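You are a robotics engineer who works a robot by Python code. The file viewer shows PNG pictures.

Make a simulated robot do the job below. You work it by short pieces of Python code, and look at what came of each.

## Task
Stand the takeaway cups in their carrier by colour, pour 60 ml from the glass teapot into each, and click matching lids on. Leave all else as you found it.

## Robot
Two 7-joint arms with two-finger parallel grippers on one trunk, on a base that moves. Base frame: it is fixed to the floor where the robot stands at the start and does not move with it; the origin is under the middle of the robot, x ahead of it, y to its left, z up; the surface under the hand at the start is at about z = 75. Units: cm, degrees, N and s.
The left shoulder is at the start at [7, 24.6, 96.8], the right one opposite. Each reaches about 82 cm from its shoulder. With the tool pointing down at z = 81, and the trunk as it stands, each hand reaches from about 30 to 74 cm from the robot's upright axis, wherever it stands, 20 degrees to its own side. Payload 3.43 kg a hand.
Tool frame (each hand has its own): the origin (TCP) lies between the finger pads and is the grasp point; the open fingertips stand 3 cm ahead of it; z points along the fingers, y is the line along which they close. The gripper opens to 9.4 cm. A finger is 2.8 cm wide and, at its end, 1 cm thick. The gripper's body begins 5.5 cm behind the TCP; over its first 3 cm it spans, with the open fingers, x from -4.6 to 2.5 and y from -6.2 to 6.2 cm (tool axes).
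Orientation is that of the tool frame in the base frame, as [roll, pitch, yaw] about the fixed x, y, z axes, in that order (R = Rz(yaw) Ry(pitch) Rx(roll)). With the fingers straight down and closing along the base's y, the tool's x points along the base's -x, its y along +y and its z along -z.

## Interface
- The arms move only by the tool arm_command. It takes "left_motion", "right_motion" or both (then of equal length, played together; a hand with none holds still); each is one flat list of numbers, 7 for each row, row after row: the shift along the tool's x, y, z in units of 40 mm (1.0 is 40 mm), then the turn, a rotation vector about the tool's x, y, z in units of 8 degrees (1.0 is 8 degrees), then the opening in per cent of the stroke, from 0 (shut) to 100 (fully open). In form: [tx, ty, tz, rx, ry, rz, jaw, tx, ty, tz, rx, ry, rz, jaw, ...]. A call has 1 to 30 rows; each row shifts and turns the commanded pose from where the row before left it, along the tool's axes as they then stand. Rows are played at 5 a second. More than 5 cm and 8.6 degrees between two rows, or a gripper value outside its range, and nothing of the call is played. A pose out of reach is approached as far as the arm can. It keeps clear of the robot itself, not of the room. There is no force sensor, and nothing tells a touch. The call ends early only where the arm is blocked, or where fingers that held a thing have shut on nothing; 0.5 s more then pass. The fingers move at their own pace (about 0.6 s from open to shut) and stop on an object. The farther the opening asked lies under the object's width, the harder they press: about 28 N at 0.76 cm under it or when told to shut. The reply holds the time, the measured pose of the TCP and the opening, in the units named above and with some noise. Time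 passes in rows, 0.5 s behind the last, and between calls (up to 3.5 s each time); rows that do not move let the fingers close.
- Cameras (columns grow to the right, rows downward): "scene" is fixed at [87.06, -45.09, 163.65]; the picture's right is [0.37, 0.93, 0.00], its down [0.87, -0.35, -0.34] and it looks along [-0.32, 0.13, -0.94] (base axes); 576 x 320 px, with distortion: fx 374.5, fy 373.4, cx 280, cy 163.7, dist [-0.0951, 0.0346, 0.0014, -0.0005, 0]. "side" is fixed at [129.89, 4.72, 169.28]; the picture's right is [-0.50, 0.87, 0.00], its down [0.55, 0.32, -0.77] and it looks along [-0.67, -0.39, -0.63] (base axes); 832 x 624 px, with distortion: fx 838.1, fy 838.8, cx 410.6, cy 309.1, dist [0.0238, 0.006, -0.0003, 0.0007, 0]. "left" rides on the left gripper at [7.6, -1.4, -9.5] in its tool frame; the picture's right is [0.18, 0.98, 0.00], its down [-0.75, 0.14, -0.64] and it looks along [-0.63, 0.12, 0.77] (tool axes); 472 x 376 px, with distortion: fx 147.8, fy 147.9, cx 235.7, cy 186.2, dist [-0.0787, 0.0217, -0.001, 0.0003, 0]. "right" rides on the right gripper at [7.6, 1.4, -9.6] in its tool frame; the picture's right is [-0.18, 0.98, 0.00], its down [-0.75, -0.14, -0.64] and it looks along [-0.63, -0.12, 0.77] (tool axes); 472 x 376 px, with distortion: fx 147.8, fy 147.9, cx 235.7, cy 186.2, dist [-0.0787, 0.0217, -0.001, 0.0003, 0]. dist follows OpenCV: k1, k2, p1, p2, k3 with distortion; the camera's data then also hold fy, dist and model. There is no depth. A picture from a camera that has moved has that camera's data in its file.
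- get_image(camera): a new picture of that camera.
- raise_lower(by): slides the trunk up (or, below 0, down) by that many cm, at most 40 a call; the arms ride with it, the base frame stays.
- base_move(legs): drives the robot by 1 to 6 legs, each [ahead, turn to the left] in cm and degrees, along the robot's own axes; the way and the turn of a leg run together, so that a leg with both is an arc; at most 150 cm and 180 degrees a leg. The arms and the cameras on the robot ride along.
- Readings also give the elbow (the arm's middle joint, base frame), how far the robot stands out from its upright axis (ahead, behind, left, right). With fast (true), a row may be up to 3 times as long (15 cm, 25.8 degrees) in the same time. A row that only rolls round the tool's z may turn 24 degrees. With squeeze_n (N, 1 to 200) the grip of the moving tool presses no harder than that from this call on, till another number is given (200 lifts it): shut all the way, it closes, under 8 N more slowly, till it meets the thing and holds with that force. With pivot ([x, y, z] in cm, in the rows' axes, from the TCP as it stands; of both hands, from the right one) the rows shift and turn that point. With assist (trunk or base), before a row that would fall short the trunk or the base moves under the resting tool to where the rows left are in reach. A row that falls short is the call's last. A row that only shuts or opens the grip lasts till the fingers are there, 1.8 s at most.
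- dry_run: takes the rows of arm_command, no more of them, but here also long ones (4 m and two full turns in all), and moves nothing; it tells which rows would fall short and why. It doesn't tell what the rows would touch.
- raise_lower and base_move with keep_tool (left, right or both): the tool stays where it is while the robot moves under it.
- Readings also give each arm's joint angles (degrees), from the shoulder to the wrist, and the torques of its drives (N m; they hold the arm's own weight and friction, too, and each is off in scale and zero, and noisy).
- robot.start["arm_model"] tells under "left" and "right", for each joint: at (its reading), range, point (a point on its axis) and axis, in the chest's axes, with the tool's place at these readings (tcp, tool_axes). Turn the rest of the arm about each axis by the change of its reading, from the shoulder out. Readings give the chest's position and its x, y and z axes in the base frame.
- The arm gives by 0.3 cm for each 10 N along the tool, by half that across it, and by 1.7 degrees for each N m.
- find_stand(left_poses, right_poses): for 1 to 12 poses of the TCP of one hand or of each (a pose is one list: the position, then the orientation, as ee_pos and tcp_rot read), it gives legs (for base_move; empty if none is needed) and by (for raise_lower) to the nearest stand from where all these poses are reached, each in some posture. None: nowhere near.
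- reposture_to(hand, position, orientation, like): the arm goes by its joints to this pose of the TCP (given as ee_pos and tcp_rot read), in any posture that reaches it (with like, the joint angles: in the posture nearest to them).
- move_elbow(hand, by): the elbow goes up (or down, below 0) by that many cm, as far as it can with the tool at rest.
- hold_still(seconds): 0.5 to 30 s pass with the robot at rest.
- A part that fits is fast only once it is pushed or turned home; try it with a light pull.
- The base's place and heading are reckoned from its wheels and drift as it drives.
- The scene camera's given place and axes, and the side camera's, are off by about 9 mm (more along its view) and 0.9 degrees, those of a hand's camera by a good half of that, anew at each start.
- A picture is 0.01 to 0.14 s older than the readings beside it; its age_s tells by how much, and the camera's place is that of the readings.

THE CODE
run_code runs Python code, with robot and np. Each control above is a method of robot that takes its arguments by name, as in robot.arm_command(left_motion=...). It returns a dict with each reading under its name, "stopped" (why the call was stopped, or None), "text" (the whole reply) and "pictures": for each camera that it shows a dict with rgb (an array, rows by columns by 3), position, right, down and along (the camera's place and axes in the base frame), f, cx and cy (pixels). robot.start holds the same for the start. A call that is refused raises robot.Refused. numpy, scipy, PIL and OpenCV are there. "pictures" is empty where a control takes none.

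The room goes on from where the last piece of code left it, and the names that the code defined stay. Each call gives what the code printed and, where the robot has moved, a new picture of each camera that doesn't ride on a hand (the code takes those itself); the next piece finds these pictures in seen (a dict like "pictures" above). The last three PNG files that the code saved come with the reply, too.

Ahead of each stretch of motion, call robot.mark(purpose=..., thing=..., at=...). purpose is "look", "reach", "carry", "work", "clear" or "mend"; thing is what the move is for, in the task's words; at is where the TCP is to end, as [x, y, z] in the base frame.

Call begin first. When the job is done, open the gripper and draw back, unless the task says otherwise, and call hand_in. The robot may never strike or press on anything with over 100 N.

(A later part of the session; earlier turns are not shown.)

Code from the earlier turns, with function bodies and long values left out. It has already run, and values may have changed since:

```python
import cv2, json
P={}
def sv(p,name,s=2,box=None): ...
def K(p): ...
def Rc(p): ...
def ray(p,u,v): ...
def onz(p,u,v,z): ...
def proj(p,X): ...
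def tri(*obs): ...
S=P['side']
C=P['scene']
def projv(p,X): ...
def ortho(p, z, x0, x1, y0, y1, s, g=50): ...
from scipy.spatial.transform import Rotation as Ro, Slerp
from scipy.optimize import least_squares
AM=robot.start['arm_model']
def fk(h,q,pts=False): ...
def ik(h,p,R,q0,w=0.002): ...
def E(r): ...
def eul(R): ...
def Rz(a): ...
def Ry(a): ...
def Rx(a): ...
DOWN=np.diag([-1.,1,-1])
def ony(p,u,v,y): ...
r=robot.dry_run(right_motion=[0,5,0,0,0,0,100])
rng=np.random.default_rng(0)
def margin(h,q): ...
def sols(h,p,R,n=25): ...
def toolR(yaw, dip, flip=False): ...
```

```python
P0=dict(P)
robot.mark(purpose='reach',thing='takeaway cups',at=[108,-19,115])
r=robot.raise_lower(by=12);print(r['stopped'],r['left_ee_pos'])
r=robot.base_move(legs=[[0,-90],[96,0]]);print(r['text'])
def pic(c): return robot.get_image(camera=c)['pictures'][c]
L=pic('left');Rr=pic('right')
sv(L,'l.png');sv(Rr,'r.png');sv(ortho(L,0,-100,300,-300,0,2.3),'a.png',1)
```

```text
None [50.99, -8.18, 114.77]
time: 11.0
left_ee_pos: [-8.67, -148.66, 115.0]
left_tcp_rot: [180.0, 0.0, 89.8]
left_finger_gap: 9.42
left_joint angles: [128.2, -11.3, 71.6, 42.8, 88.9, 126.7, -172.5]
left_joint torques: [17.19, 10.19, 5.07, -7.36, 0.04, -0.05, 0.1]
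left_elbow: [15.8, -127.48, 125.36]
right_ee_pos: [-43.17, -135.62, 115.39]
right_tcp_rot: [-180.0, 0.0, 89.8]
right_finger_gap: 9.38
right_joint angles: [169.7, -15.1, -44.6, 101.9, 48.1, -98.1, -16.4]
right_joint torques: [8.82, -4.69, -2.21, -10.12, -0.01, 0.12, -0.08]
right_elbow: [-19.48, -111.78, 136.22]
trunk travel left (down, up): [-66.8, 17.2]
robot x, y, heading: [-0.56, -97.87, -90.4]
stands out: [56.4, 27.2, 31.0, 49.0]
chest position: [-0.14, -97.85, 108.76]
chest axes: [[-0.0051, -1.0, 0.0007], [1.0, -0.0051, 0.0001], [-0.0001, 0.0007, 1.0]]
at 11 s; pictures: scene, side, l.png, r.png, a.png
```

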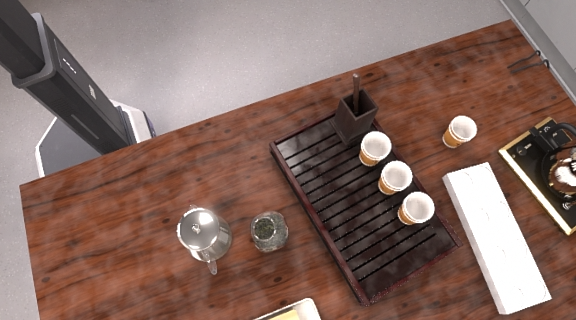

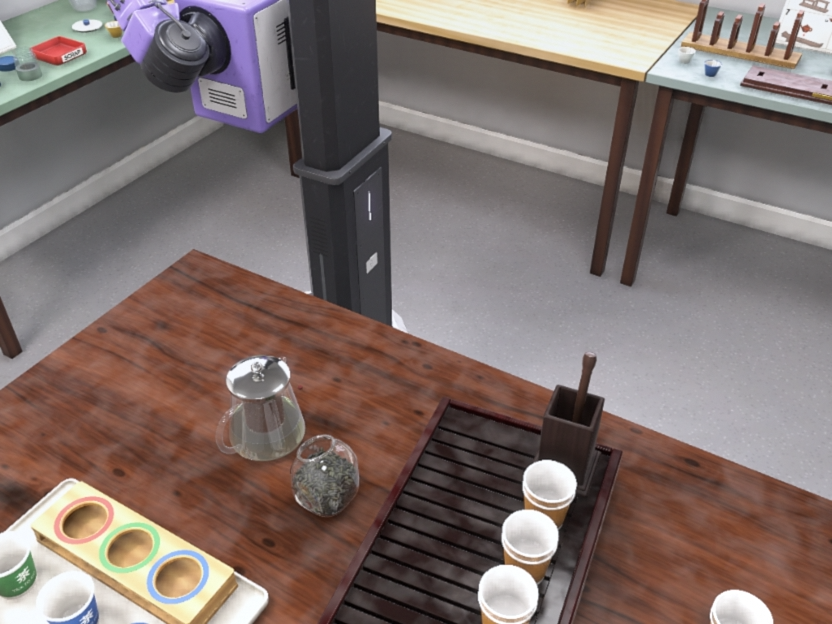

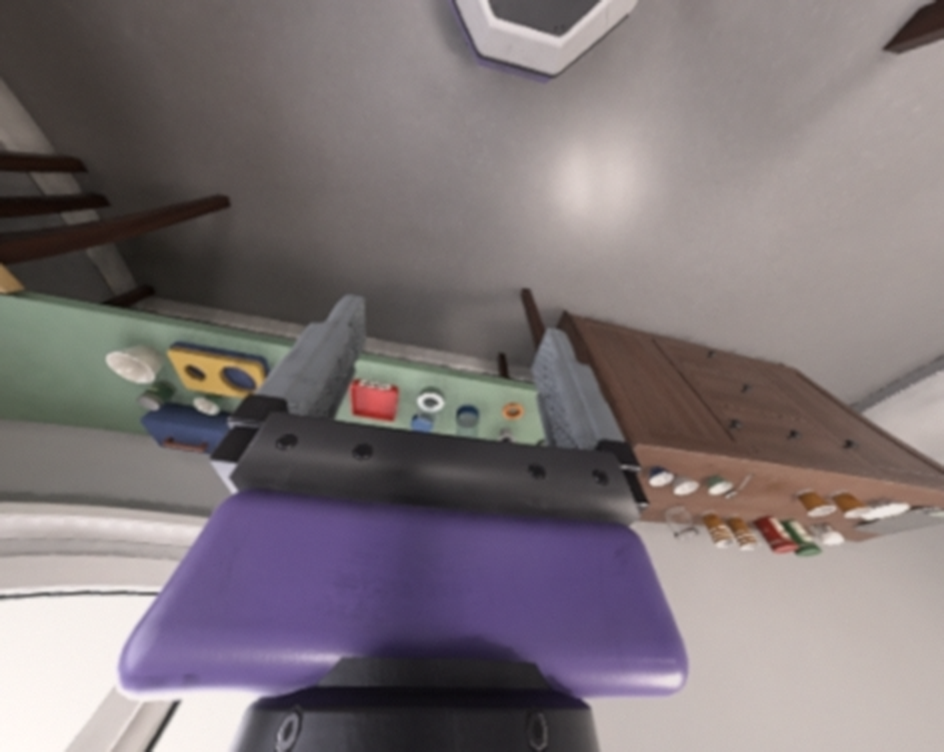

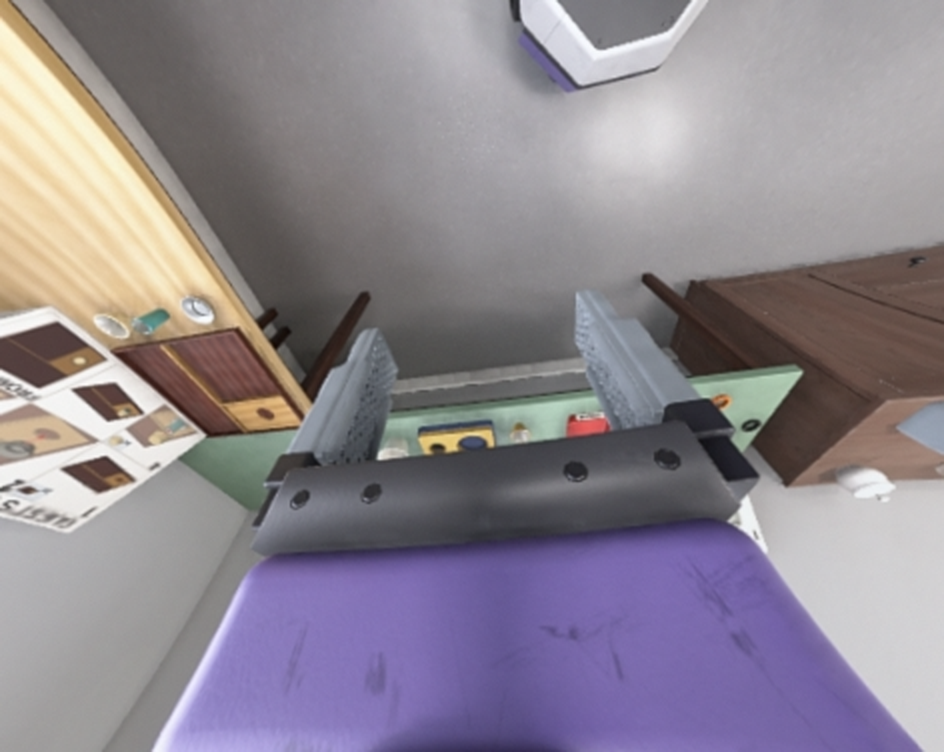

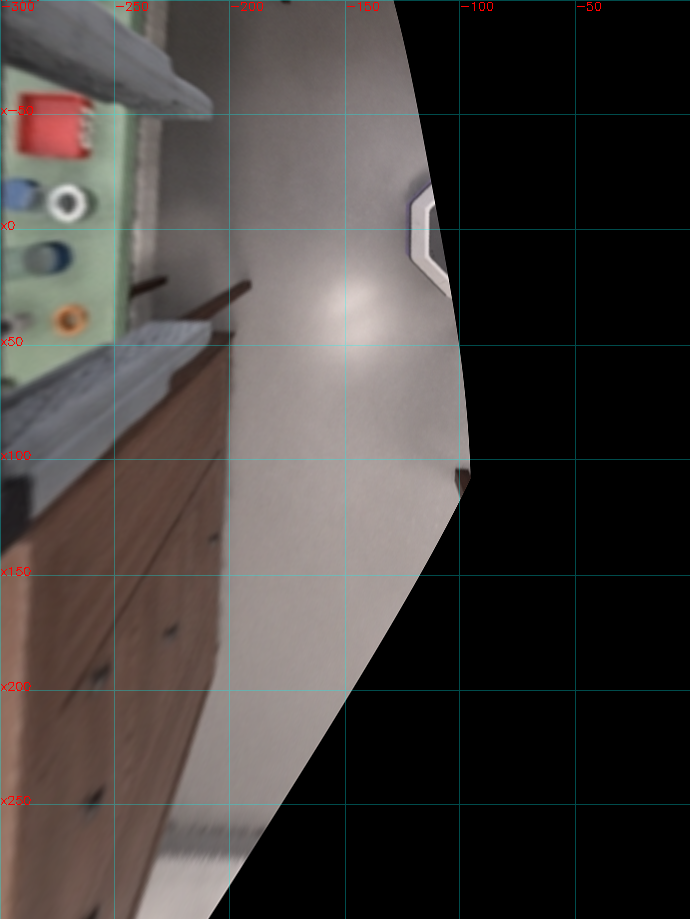

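```python
r=robot.base_move(legs=[[72,90],[62,0]]);print(r['stopped'],r['robot x, y, heading'])
L=pic('left');Rr=pic('right')
sv(L,'l.png');sv(Rr,'r.png');sv(np.hstack([ortho(L,0,80,300,-240,20,2.5),ortho(L,75,80,190,-130,0,5,10)]),'a.png',1)
```

```text
None [106.52, -142.37, 0.5]
at 19 s; pictures: scene, side, l.png, r.png, a.png
```

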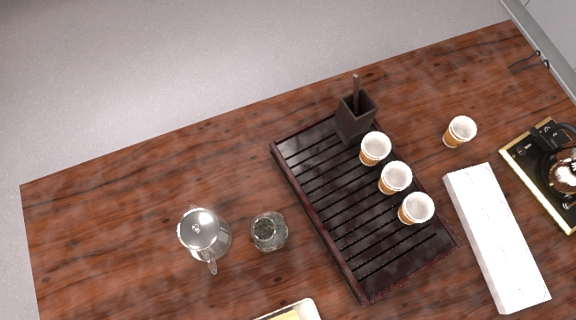

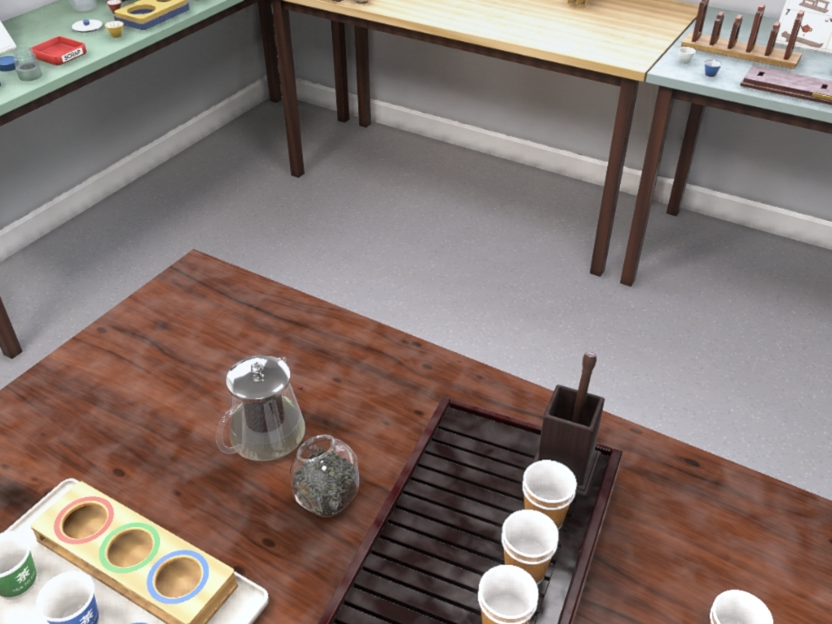

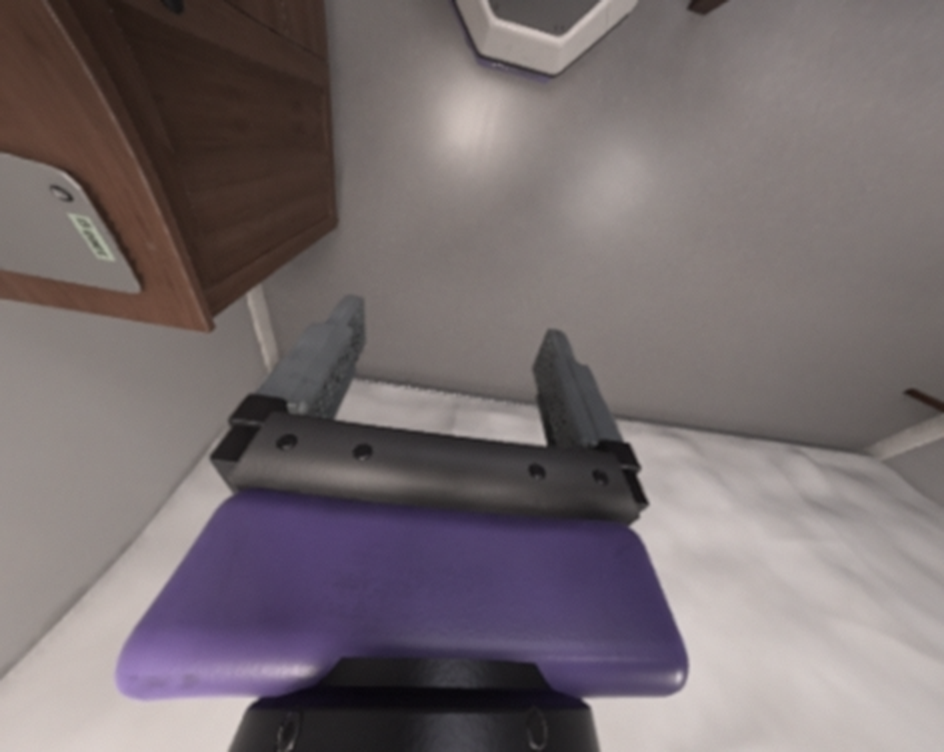

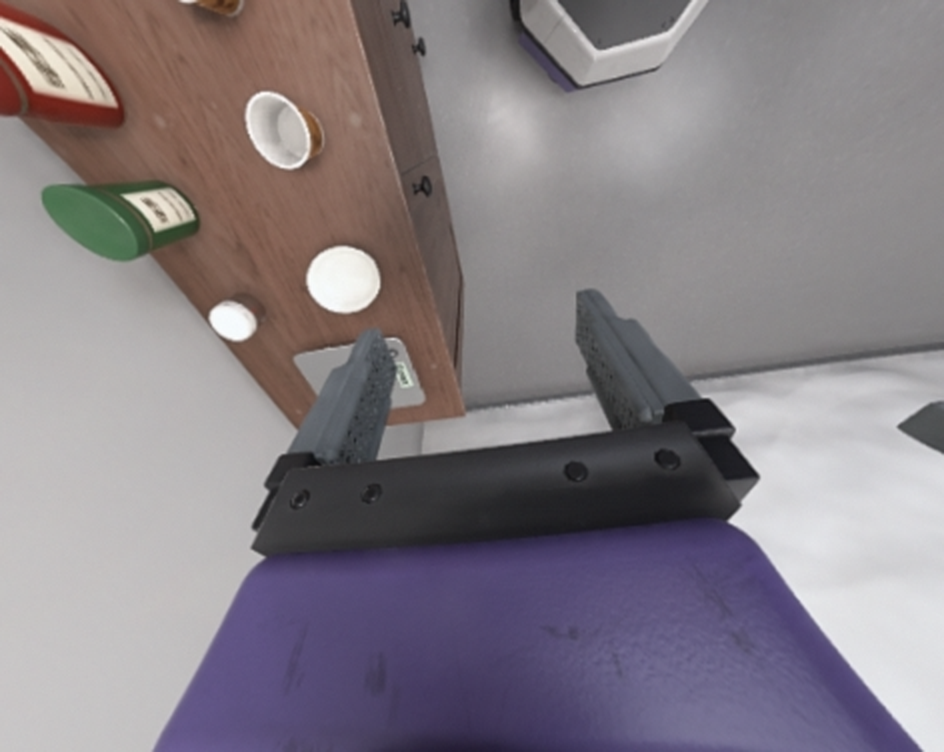

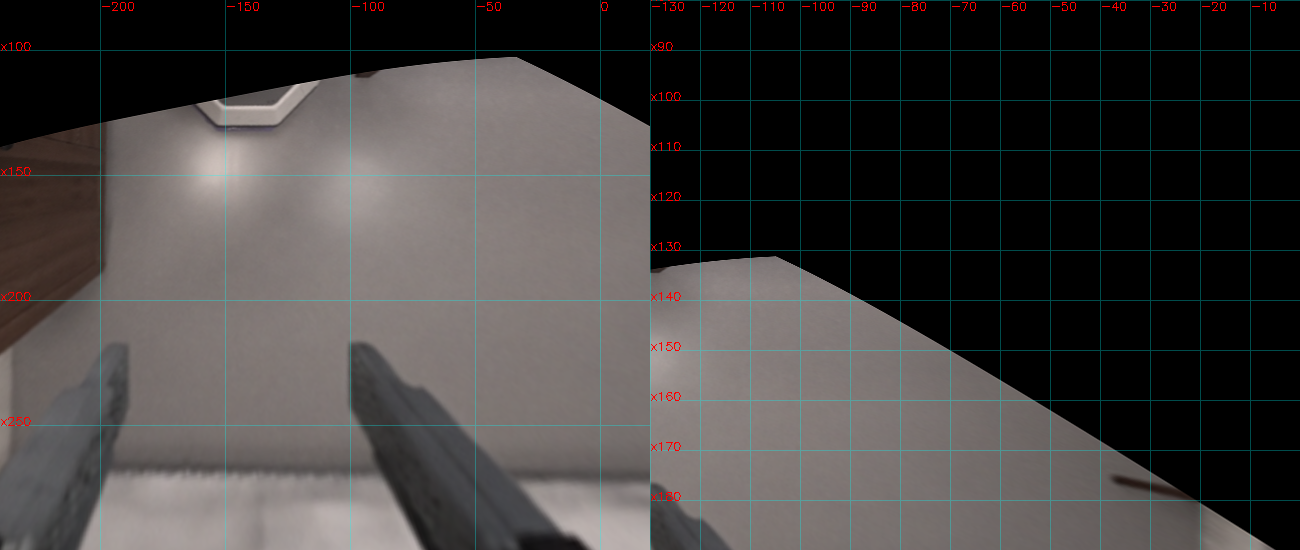

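```python
r=robot.base_move(legs=[[80,89.5],[22,0],[15,90]]);print(r['text'])
L=pic('left');Rr=pic('right');L1,R1=L,Rr
sv(L,'l.png',3);sv(Rr,'r.png');sv(np.hstack([ortho(L,79,60,125,-85,-25,10,10),ortho(Rr,79,60,125,-85,-25,10,10)]),'a.png',1)
```

```text
time: 28.4
left_ee_pos: [95.13, -54.46, 114.77]
left_tcp_rot: [-180.0, 0.0, 2.2]
left_finger_gap: 9.42
left_joint angles: [128.2, -11.2, 71.7, 43.0, 88.8, 126.6, -172.3]
left_joint torques: [16.57, 8.28, 5.5, -7.51, 0.11, 0.09, 0.14]
left_elbow: [117.17, -77.9, 125.34]
right_ee_pos: [106.73, -19.45, 115.48]
right_tcp_rot: [180.0, 0.0, 2.1]
right_finger_gap: 9.38
right_joint angles: [169.8, -14.9, -44.5, 101.8, 47.9, -98.2, -16.3]
right_joint torques: [8.17, -3.52, -1.78, -10.51, -0.05, 0.1, -0.04]
right_elbow: [131.57, -42.03, 136.48]
trunk travel left (down, up): [-66.8, 17.2]
robot x, y, heading: [146.06, -60.93, -177.8]
stands out: [56.5, 27.2, 31.0, 49.0]
chest position: [146.24, -60.81, 108.73]
chest axes: [[-0.9993, -0.0369, -0.0002], [0.0369, -0.9993, 0.0001], [-0.0002, 0.0001, 1.0]]
cut short: leg 1
at 28 s; pictures: scene, side, l.png, r.png, a.png
```

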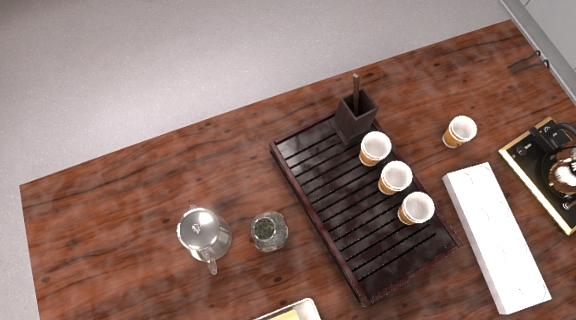

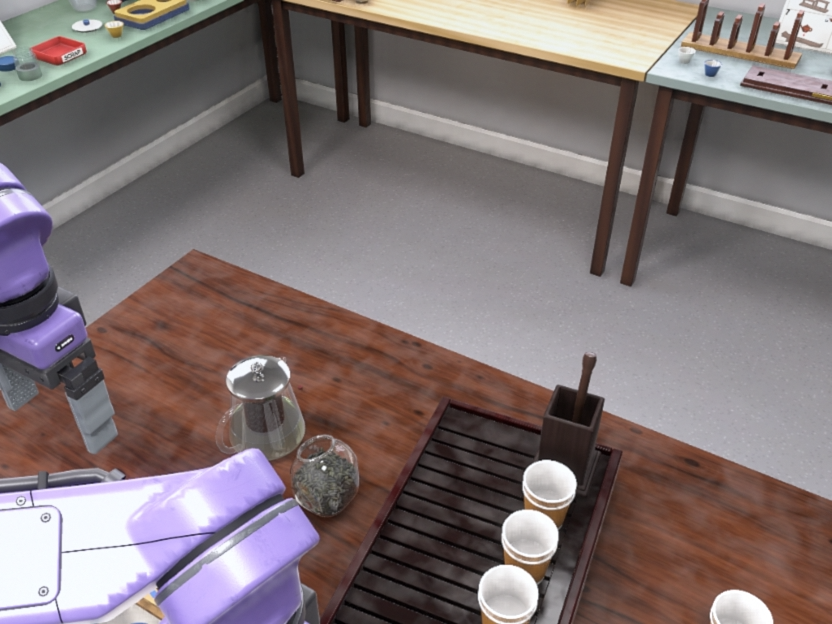

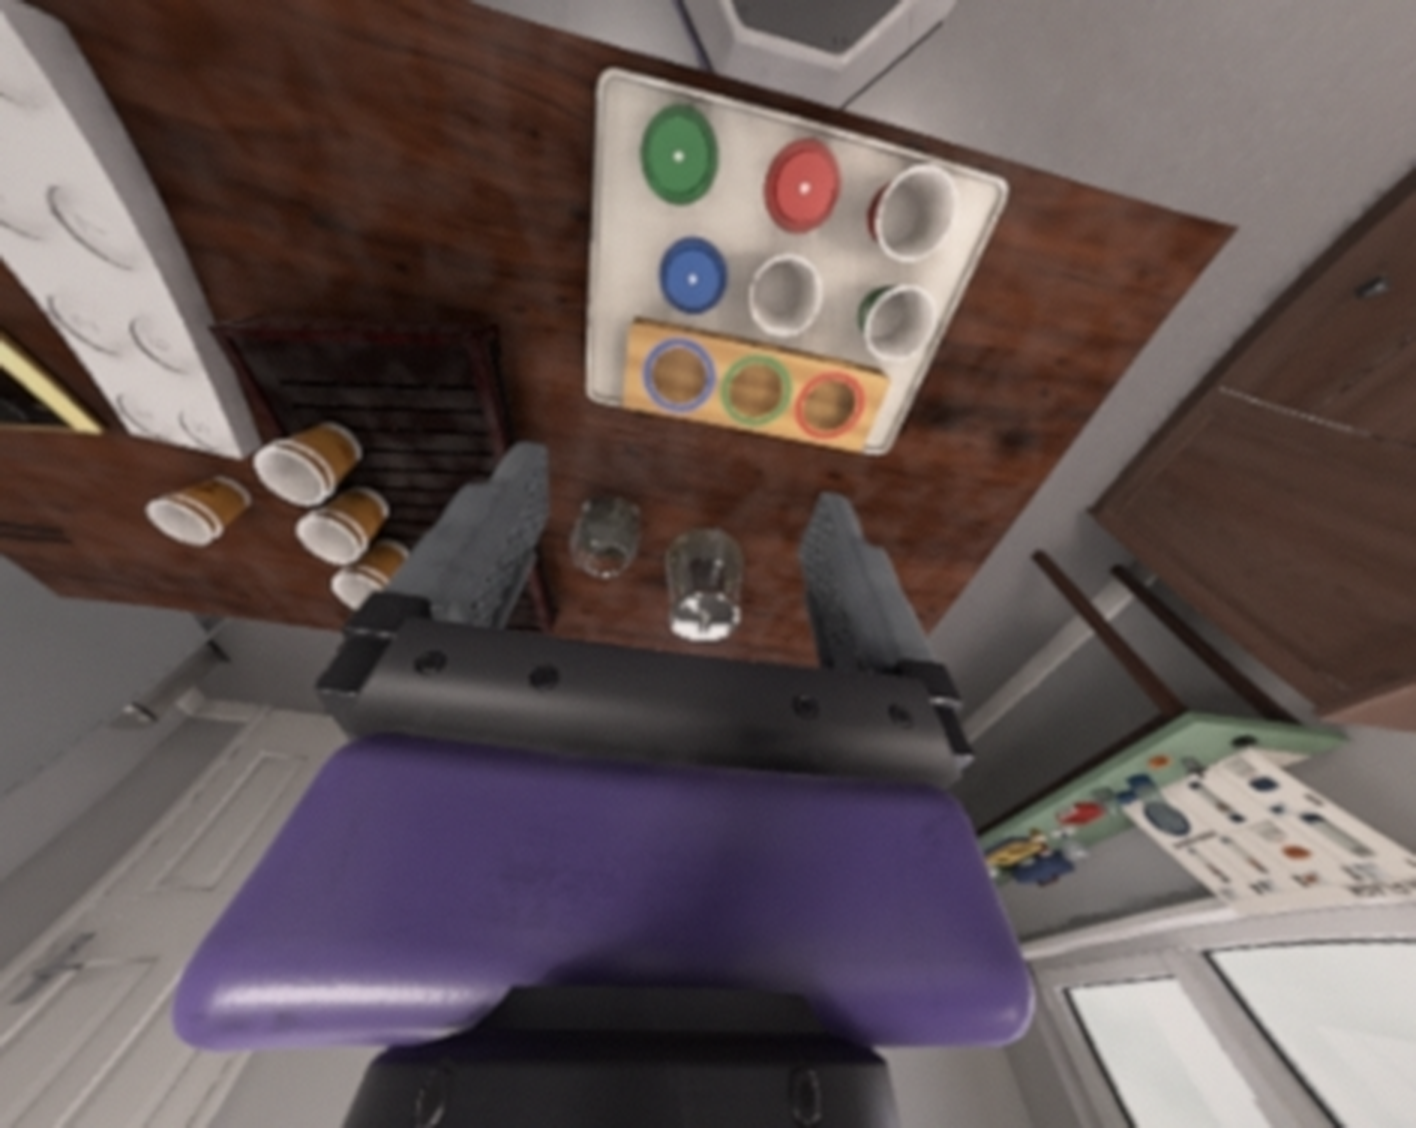

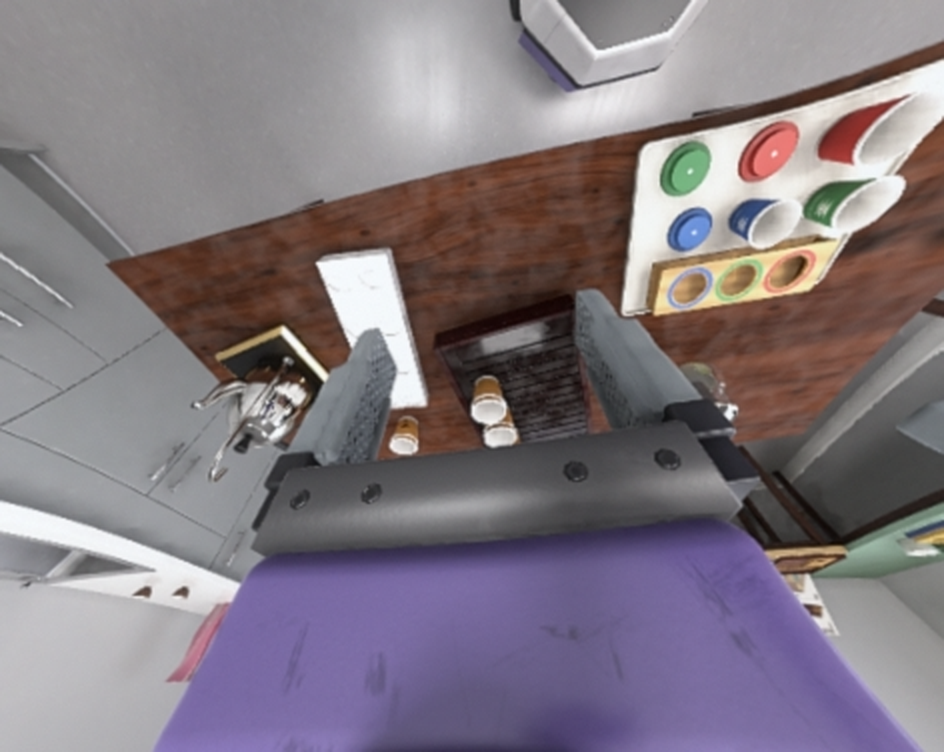

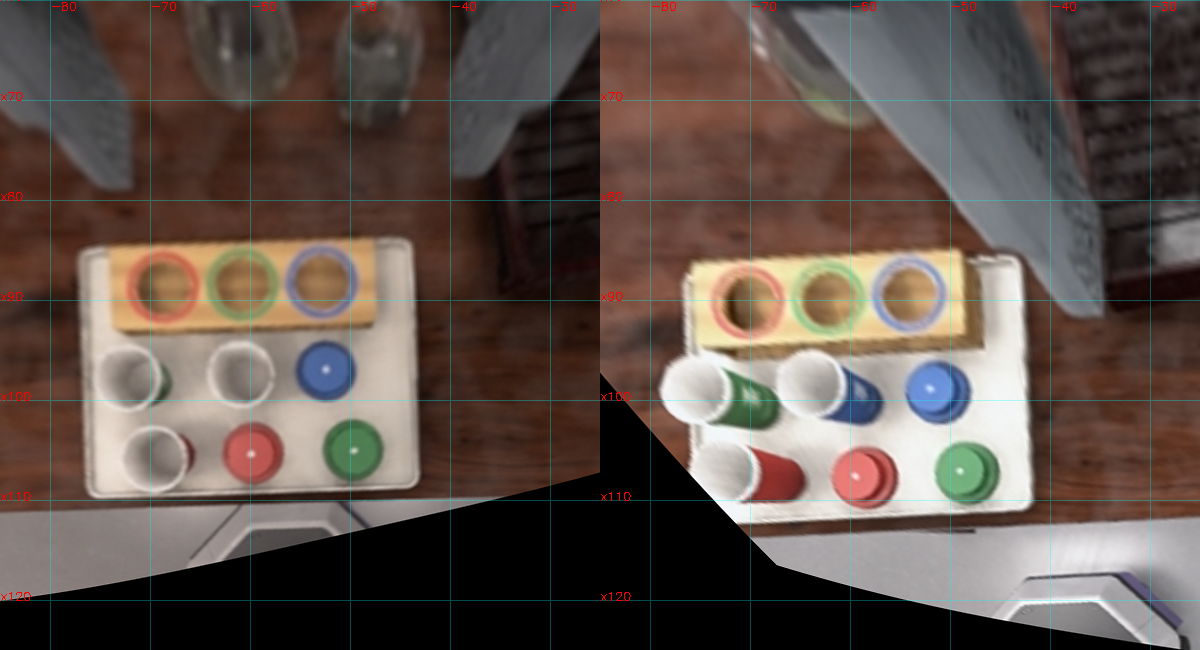

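```python
print(r['stopped']);LAST=r
def picN(c,n=6):
    ps=[pic(c) for i in range(n)];p=dict(ps[0])
    p['f32']=np.mean([q['rgb'].astype(np.float32) for q in ps],0);p['rgb']=p['f32'].round().astype(np.uint8)
    p['position']=np.mean([q['position'] for q in ps],0);p['sd']=np.std([q['position'] for q in ps],0)
    M=Ro.from_matrix([Rc(q) for q in ps]).mean().as_matrix();p['right'],p['down'],p['along']=M.T
    return p
L1=picN('left');R1=picN('right');S1=picN('side',4);C1=picN('scene',4)
print(L1['sd'],L1['position'])
for h,p in(('left',L1),('right',R1)):
    Rt=E(LAST[h+'_tcp_rot']);print(h,Rt.T@(p['position']-LAST[h+'_ee_pos']),np.round(Rt.T@Rc(p),4).tolist())
sv(L1,'a.png',7,(185,10,345,160));sv(R1,'b.png',7,(300,20,472,170));sv(P0['left'],'c.png',6,(100,130,335,270))
```

```text
None
[0. 0. 0.] [102.52 -52.66 124.35]
left [ 7.45 -1.51 -9.58] [[0.1837, -0.7541, -0.6305], [0.983, 0.1415, 0.1172], [0.0009, -0.6413, 0.7673]]
right [ 7.78  1.47 -9.54] [[-0.1847, -0.7539, -0.6305], [0.9828, -0.1413, -0.1189], [0.0005, -0.6416, 0.767]]
at 28 s; pictures: a.png, b.png, c.png
```

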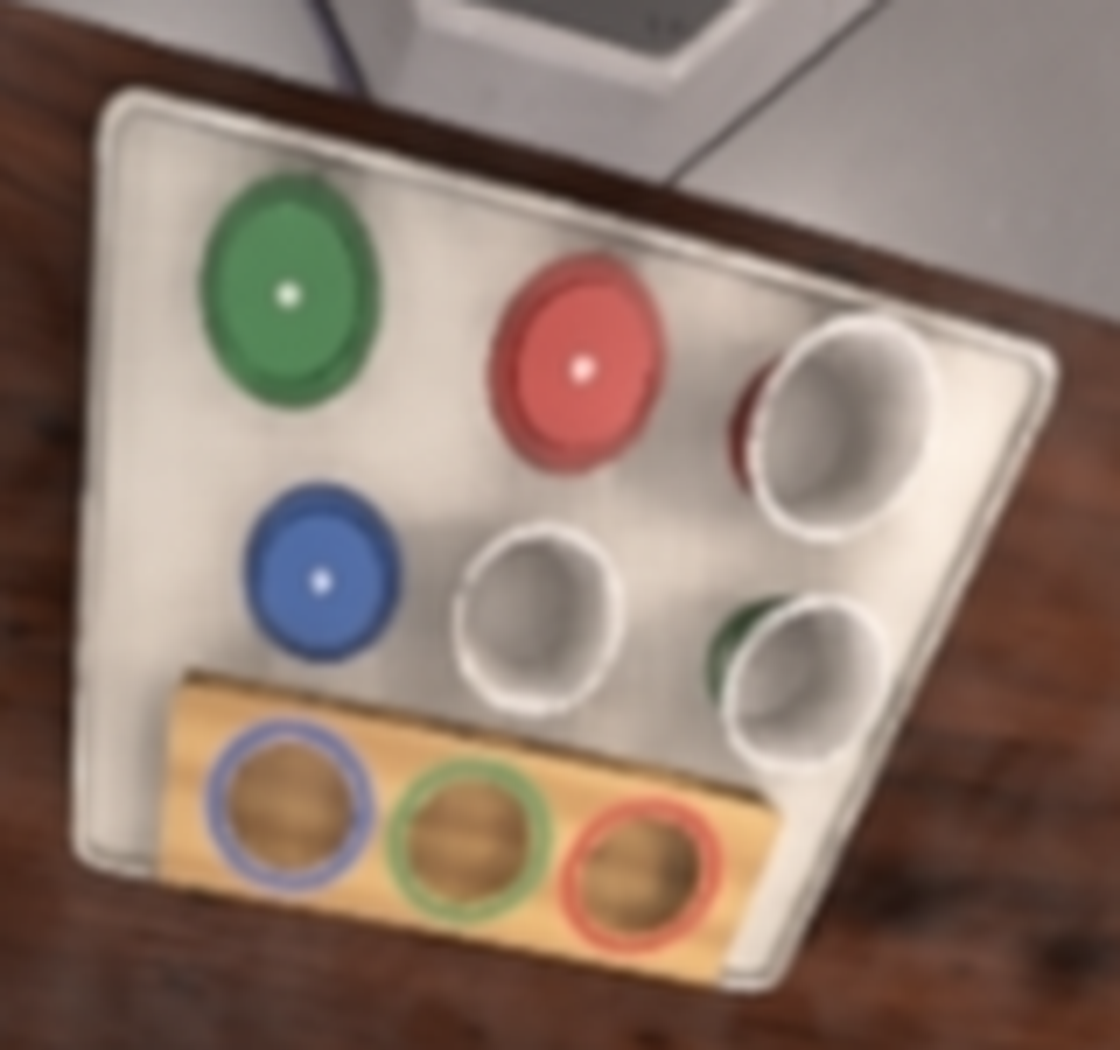

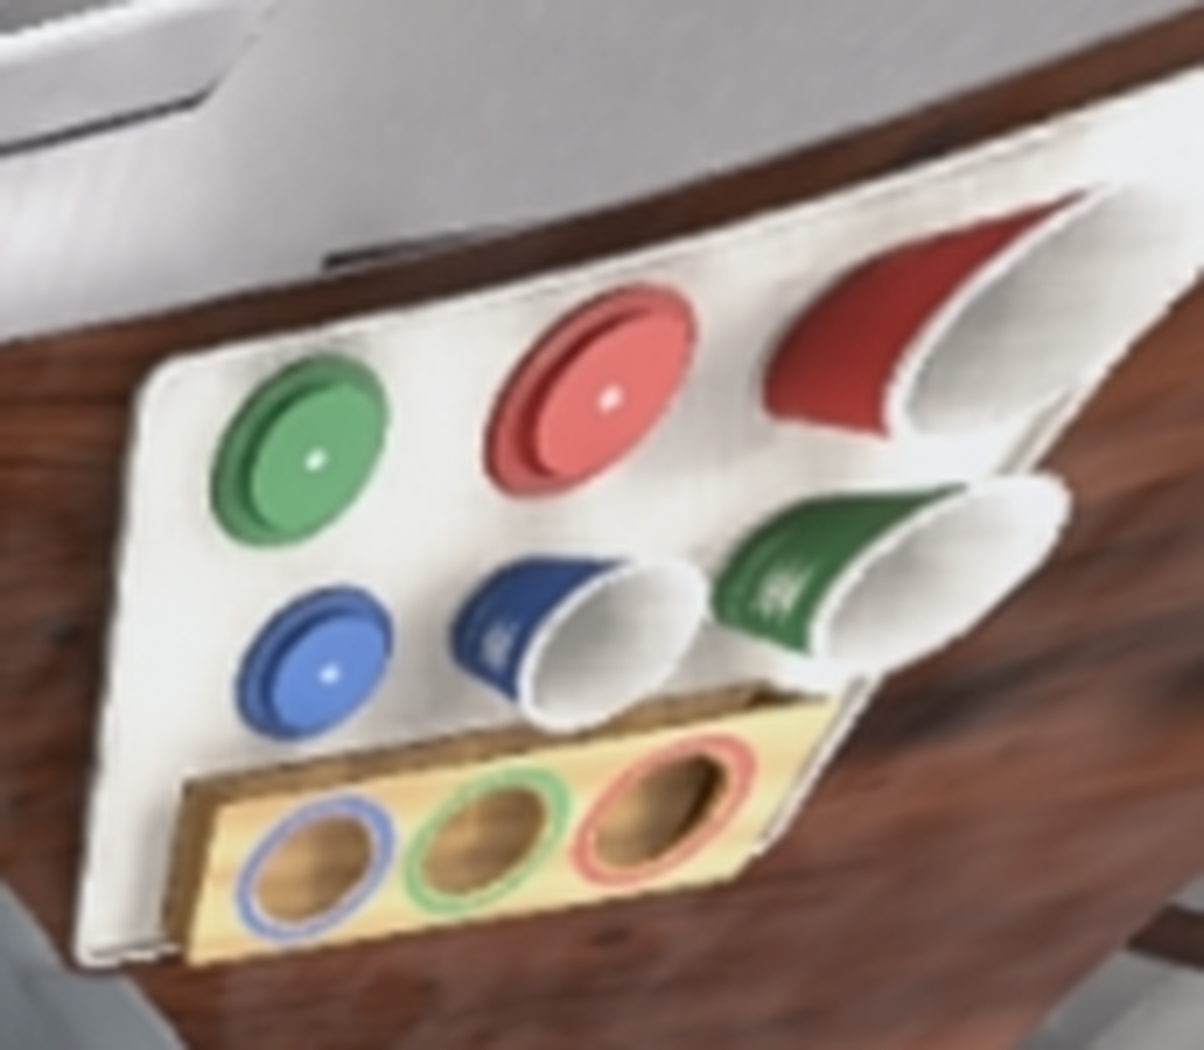

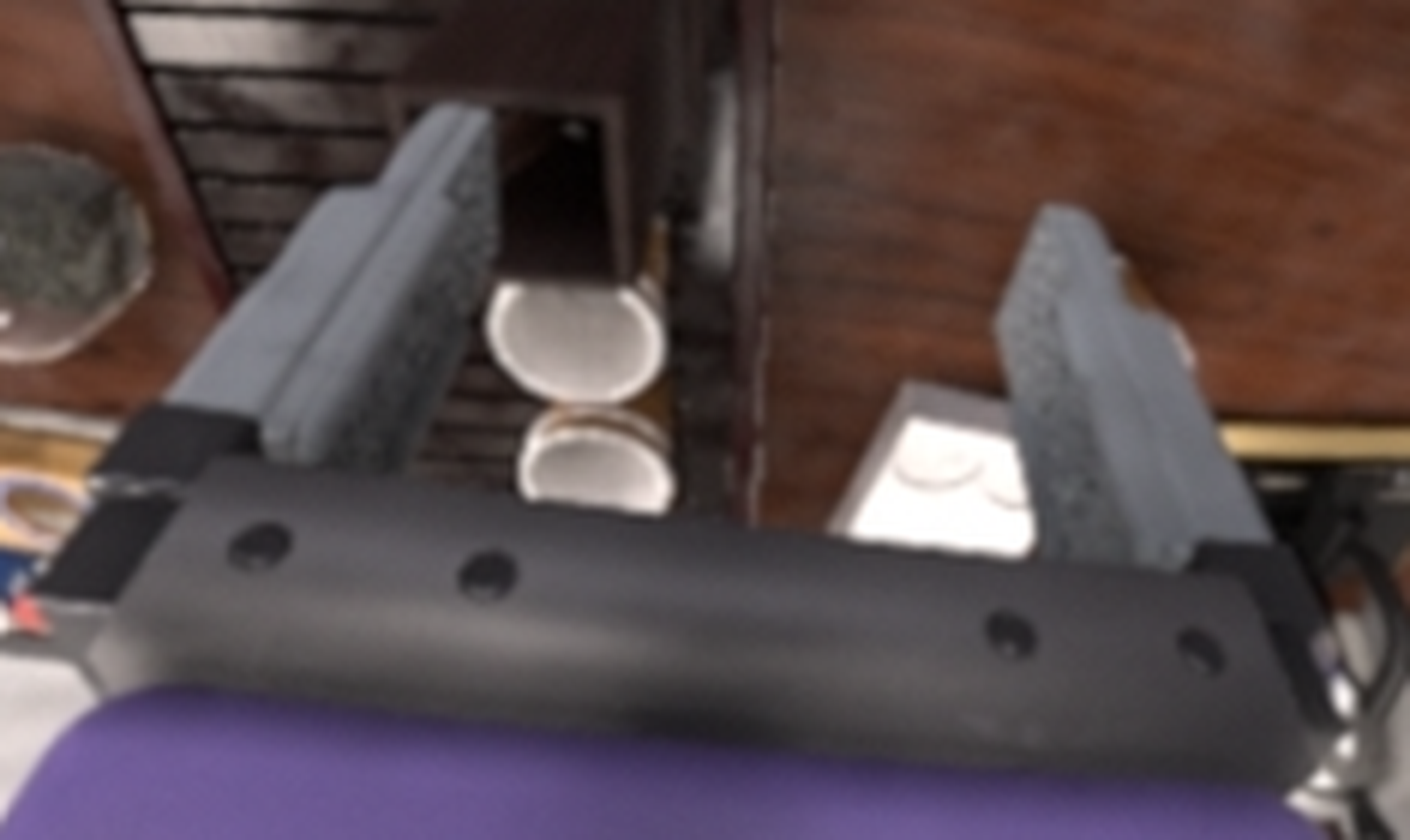

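```python
def cp(box,s): return lambda u,v:(box[0]+(u+.5)/s-.5,box[1]+(v+.5)/s-.5)
a=cp((185,10),7);b=cp((300,20),7);c=cp((100,130),6)
for n,u,v in [('glid',(288,294),(316,459)),('rlid',(582,368),(610,398)),('blid',(321,581),(329,674)),('bring',(290,807),(316,870)),('gring',(469,842),(487,842)),('rring',(641,877),(663,811)),('bcup',(538,622),(612,647)),('gcup',(804,686),(935,582)),('rcup',(843,432),(1045,305))]:
    print(n,tri((L1,*a(*u)),(R1,*b(*v))))
CR={'left':np.array([[0.1837,-0.7541,-0.6305],[0.983,0.1415,0.1172],[0.0,-0.6413,0.7673]]),'right':np.array([[-0.1837,-0.7541,-0.6305],[0.983,-0.1415,-0.1172],[0.0,-0.6413,0.7673]])}
for h in CR: CR[h]=Ro.from_matrix(CR[h]).as_matrix()
CT={'left':np.array([7.58,-1.41,-9.55]),'right':np.array([7.58,1.41,-9.55])}
def mkcam(p,pos,M):
    q=dict(p);q['position']=np.array(pos);q['right'],q['down'],q['along']=M.T;return q
TL=mkcam(L1,CT['left'],CR['left'])
for u,v in [(490,108),(500,250),(1040,207),(995,325)]: print(onz(TL,*c(u,v),3))
for u,v in [(260,546),(487,576),(1011,634),(1201,651)]: print('screw',onz(TL,*c(u,v),-6.5))
```

```text
glid (array([105.97, -49.8 ,  77.37]), [0.89, 0.89])
rlid (array([106.41, -60.48,  77.4 ]), [0.99, 0.99])
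blid (array([ 97.56, -52.69,  77.74]), [0.84, 0.84])
bring (array([ 89.47, -53.08,  80.47]), [0.76, 0.76])
gring (array([ 89.92, -60.67,  80.76]), [0.86, 0.86])
rring (array([ 90.29, -68.31,  80.79]), [0.97, 0.97])
bcup (array([ 98.71, -60.58,  82.48]), [0.93, 0.93])
gcup (array([ 99.21, -70.89,  82.78]), [1.06, 1.06])
rcup (array([106.81, -69.15,  81.36]), [1.14, 1.14])
[ 0.89 -5.26  3.  ]
[-1.76 -5.21  3.  ]
[0.74 3.61 3.  ]
[-1.79  3.65  3.  ]
screw [ 2.94 -3.84 -6.5 ]
screw [ 2.93 -2.52 -6.5 ]
screw [ 2.92  0.71 -6.5 ]
screw [ 2.92  2.03 -6.5 ]
at 28 s; pictures: none, as the robot has not moved
```

```python
from scipy.ndimage import gaussian_filter1d, map_coordinates
def Dn(phi): return Rz(phi)@np.diag([1.,-1,-1])   # fingers down, camera side towards azimuth phi
def pose(h,r=None):
    r=r or LAST;return np.array(r[h+'_ee_pos'],float),E(r[h+'_tcp_rot'])
JAW={'left':100.,'right':100.}
def pc(cm): return float(np.clip(cm/9.4*100,0,100))
def path(start,wps,v=3.5,w=7.5,smooth=2.0,ramp=3):
    # start, wps: (pos,R,jaw); returns poses, one for each row
    W=[start]+list(wps);ps=np.array([x[0] for x in W],float);Rs=Ro.from_matrix([x[1] for x in W]);js=[x[2] for x in W]
    d=[max(np.linalg.norm(ps[i+1]-ps[i])/v,np.degrees((Rs[i].inv()*Rs[i+1]).magnitude())/w,1e-3) for i in range(len(W)-1)]
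    s=np.r_[0,np.cumsum(d)];N=600;ss=np.linspace(0,s[-1],N);ss[-1]=s[-1]
    Q=Slerp(s,Rs)(ss).as_quat()
    for i in range(1,N):
        if Q[i]@Q[i-1]<0:Q[i]*=-1
    A=np.c_[np.array([np.interp(ss,s,ps[:,k]) for k in range(3)]).T,Q,np.interp(ss,s,js)]
    if smooth>0 and len(wps)>1:
        B=np.r_[2*A[0]-A[:0:-1],A,2*A[-1]-A[-2::-1]];A=gaussian_filter1d(B,min(smooth/v/s[-1]*N,N/5),axis=0)[N-1:2*N-1]
    rp=min(ramp,max(1.,(s[-1]*ramp)**.5));n=int(np.ceil(max(s[-1],rp)+rp));t=(np.arange(n)+.5)
    vel=np.minimum(1,np.minimum(t,n-t)/rp);u=np.cumsum(vel)/vel.sum()*s[-1]
    O=np.array([np.interp(u,ss,A[:,k]) for k in range(8)]).T
    return [(o[:3],Ro.from_quat(o[3:7]).as_matrix(),float(np.clip(o[7],0,100))) for o in O]
def rows(start,ps):
    out=[];p,R=start[0],start[1]
    for q,Q,j in ps:
        out+=list(R.T@(q-p)/4)+list(Ro.from_matrix(R.T@Q).as_rotvec(degrees=True)/8)+[j];p,R=q,Q
    return [float(x) for x in out]
LOG=[]
def show(h):
    r=LAST;print(round(r['time'],1),r['stopped'],r[h+'_ee_pos'],r[h+'_tcp_rot'],'gap',r[h+'_finger_gap'],'q',r[h+'_joint angles'],'tq',r[h+'_joint torques'],'chest',r['chest position'][2],{k:v for k,v in r.items() if k not in robot.start})
def go(h,wps,dry=False,pre=(),post=(),kw={},**k):
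    global LAST
    p,R=pose(h);j=pre[-1] if pre else JAW[h];W=[];Rl=R;jl=j
    for x in wps:
        Rl=Rl if len(x)<2 or x[1] is None else x[1];jl=jl if len(x)<3 or x[2] is None else x[2];W.append((np.array(x[0],float),Rl,jl))
    ps=[(p,R,a) for a in pre]+(path((p,R,j),W,**k) if W else [])
    e=ps[-1] if ps else (p,R)
    ps+=[(e[0],e[1],a) for a in post]
    return play(h,ps,dry,kw)
def play(h,ps,dry=False,kw={}):
    global LAST
    st=pose(h)
    if dry:
        idx=np.unique(np.linspace(0,len(ps)-1,min(30,len(ps))).round().astype(int))
        print(len(ps),'rows',robot.dry_run(**{h+'_motion':rows(st,[ps[i] for i in idx])})['text']);return ps
    rw=rows(st,ps)
    for i in range(0,len(rw),210):
        LAST=robot.arm_command(**{h+'_motion':rw[i:i+210]},**kw);LOG.append({k:v for k,v in LAST.items() if k!='pictures'})
        if LAST['stopped'] or np.linalg.norm(pose(h)[0]-ps[min(i//7+29,len(ps)-1)][0])>1.5: print('!!',LAST['text']);break
    JAW[h]=ps[-1][2];show(h);print('  aim',ps[-1][0],eul(ps[-1][1]),len(ps),'rows')
    return ps
W=[([106.5,-69.5,93],Dn(50),pc(8.4))]
go('left',W,dry=True)
robot.mark(purpose='reach',thing='red takeaway cup',at=[106.5,-69.5,83])
go('left',W)
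L2=picN('left');L2['r']=LAST;sv(L2,'l.png',3)
```

```text
12 rows every row is in reach
31.2 None [106.55, -69.49, 93.09] [-179.8, -0.3, 49.9] gap 8.4 q [115.0, 34.6, 71.2, 117.8, 79.2, 92.1, -81.6] tq [14.09, 1.85, 9.65, -3.16, 0.04, -0.02, 0.16] chest 108.73 {"left joints allow a turn about the tool's z of": [90.0, -260.0]}
  aim [106.5 -69.5  93. ] [180.   0.  50.] 12 rows
at 31 s; pictures: scene, side, l.png
```

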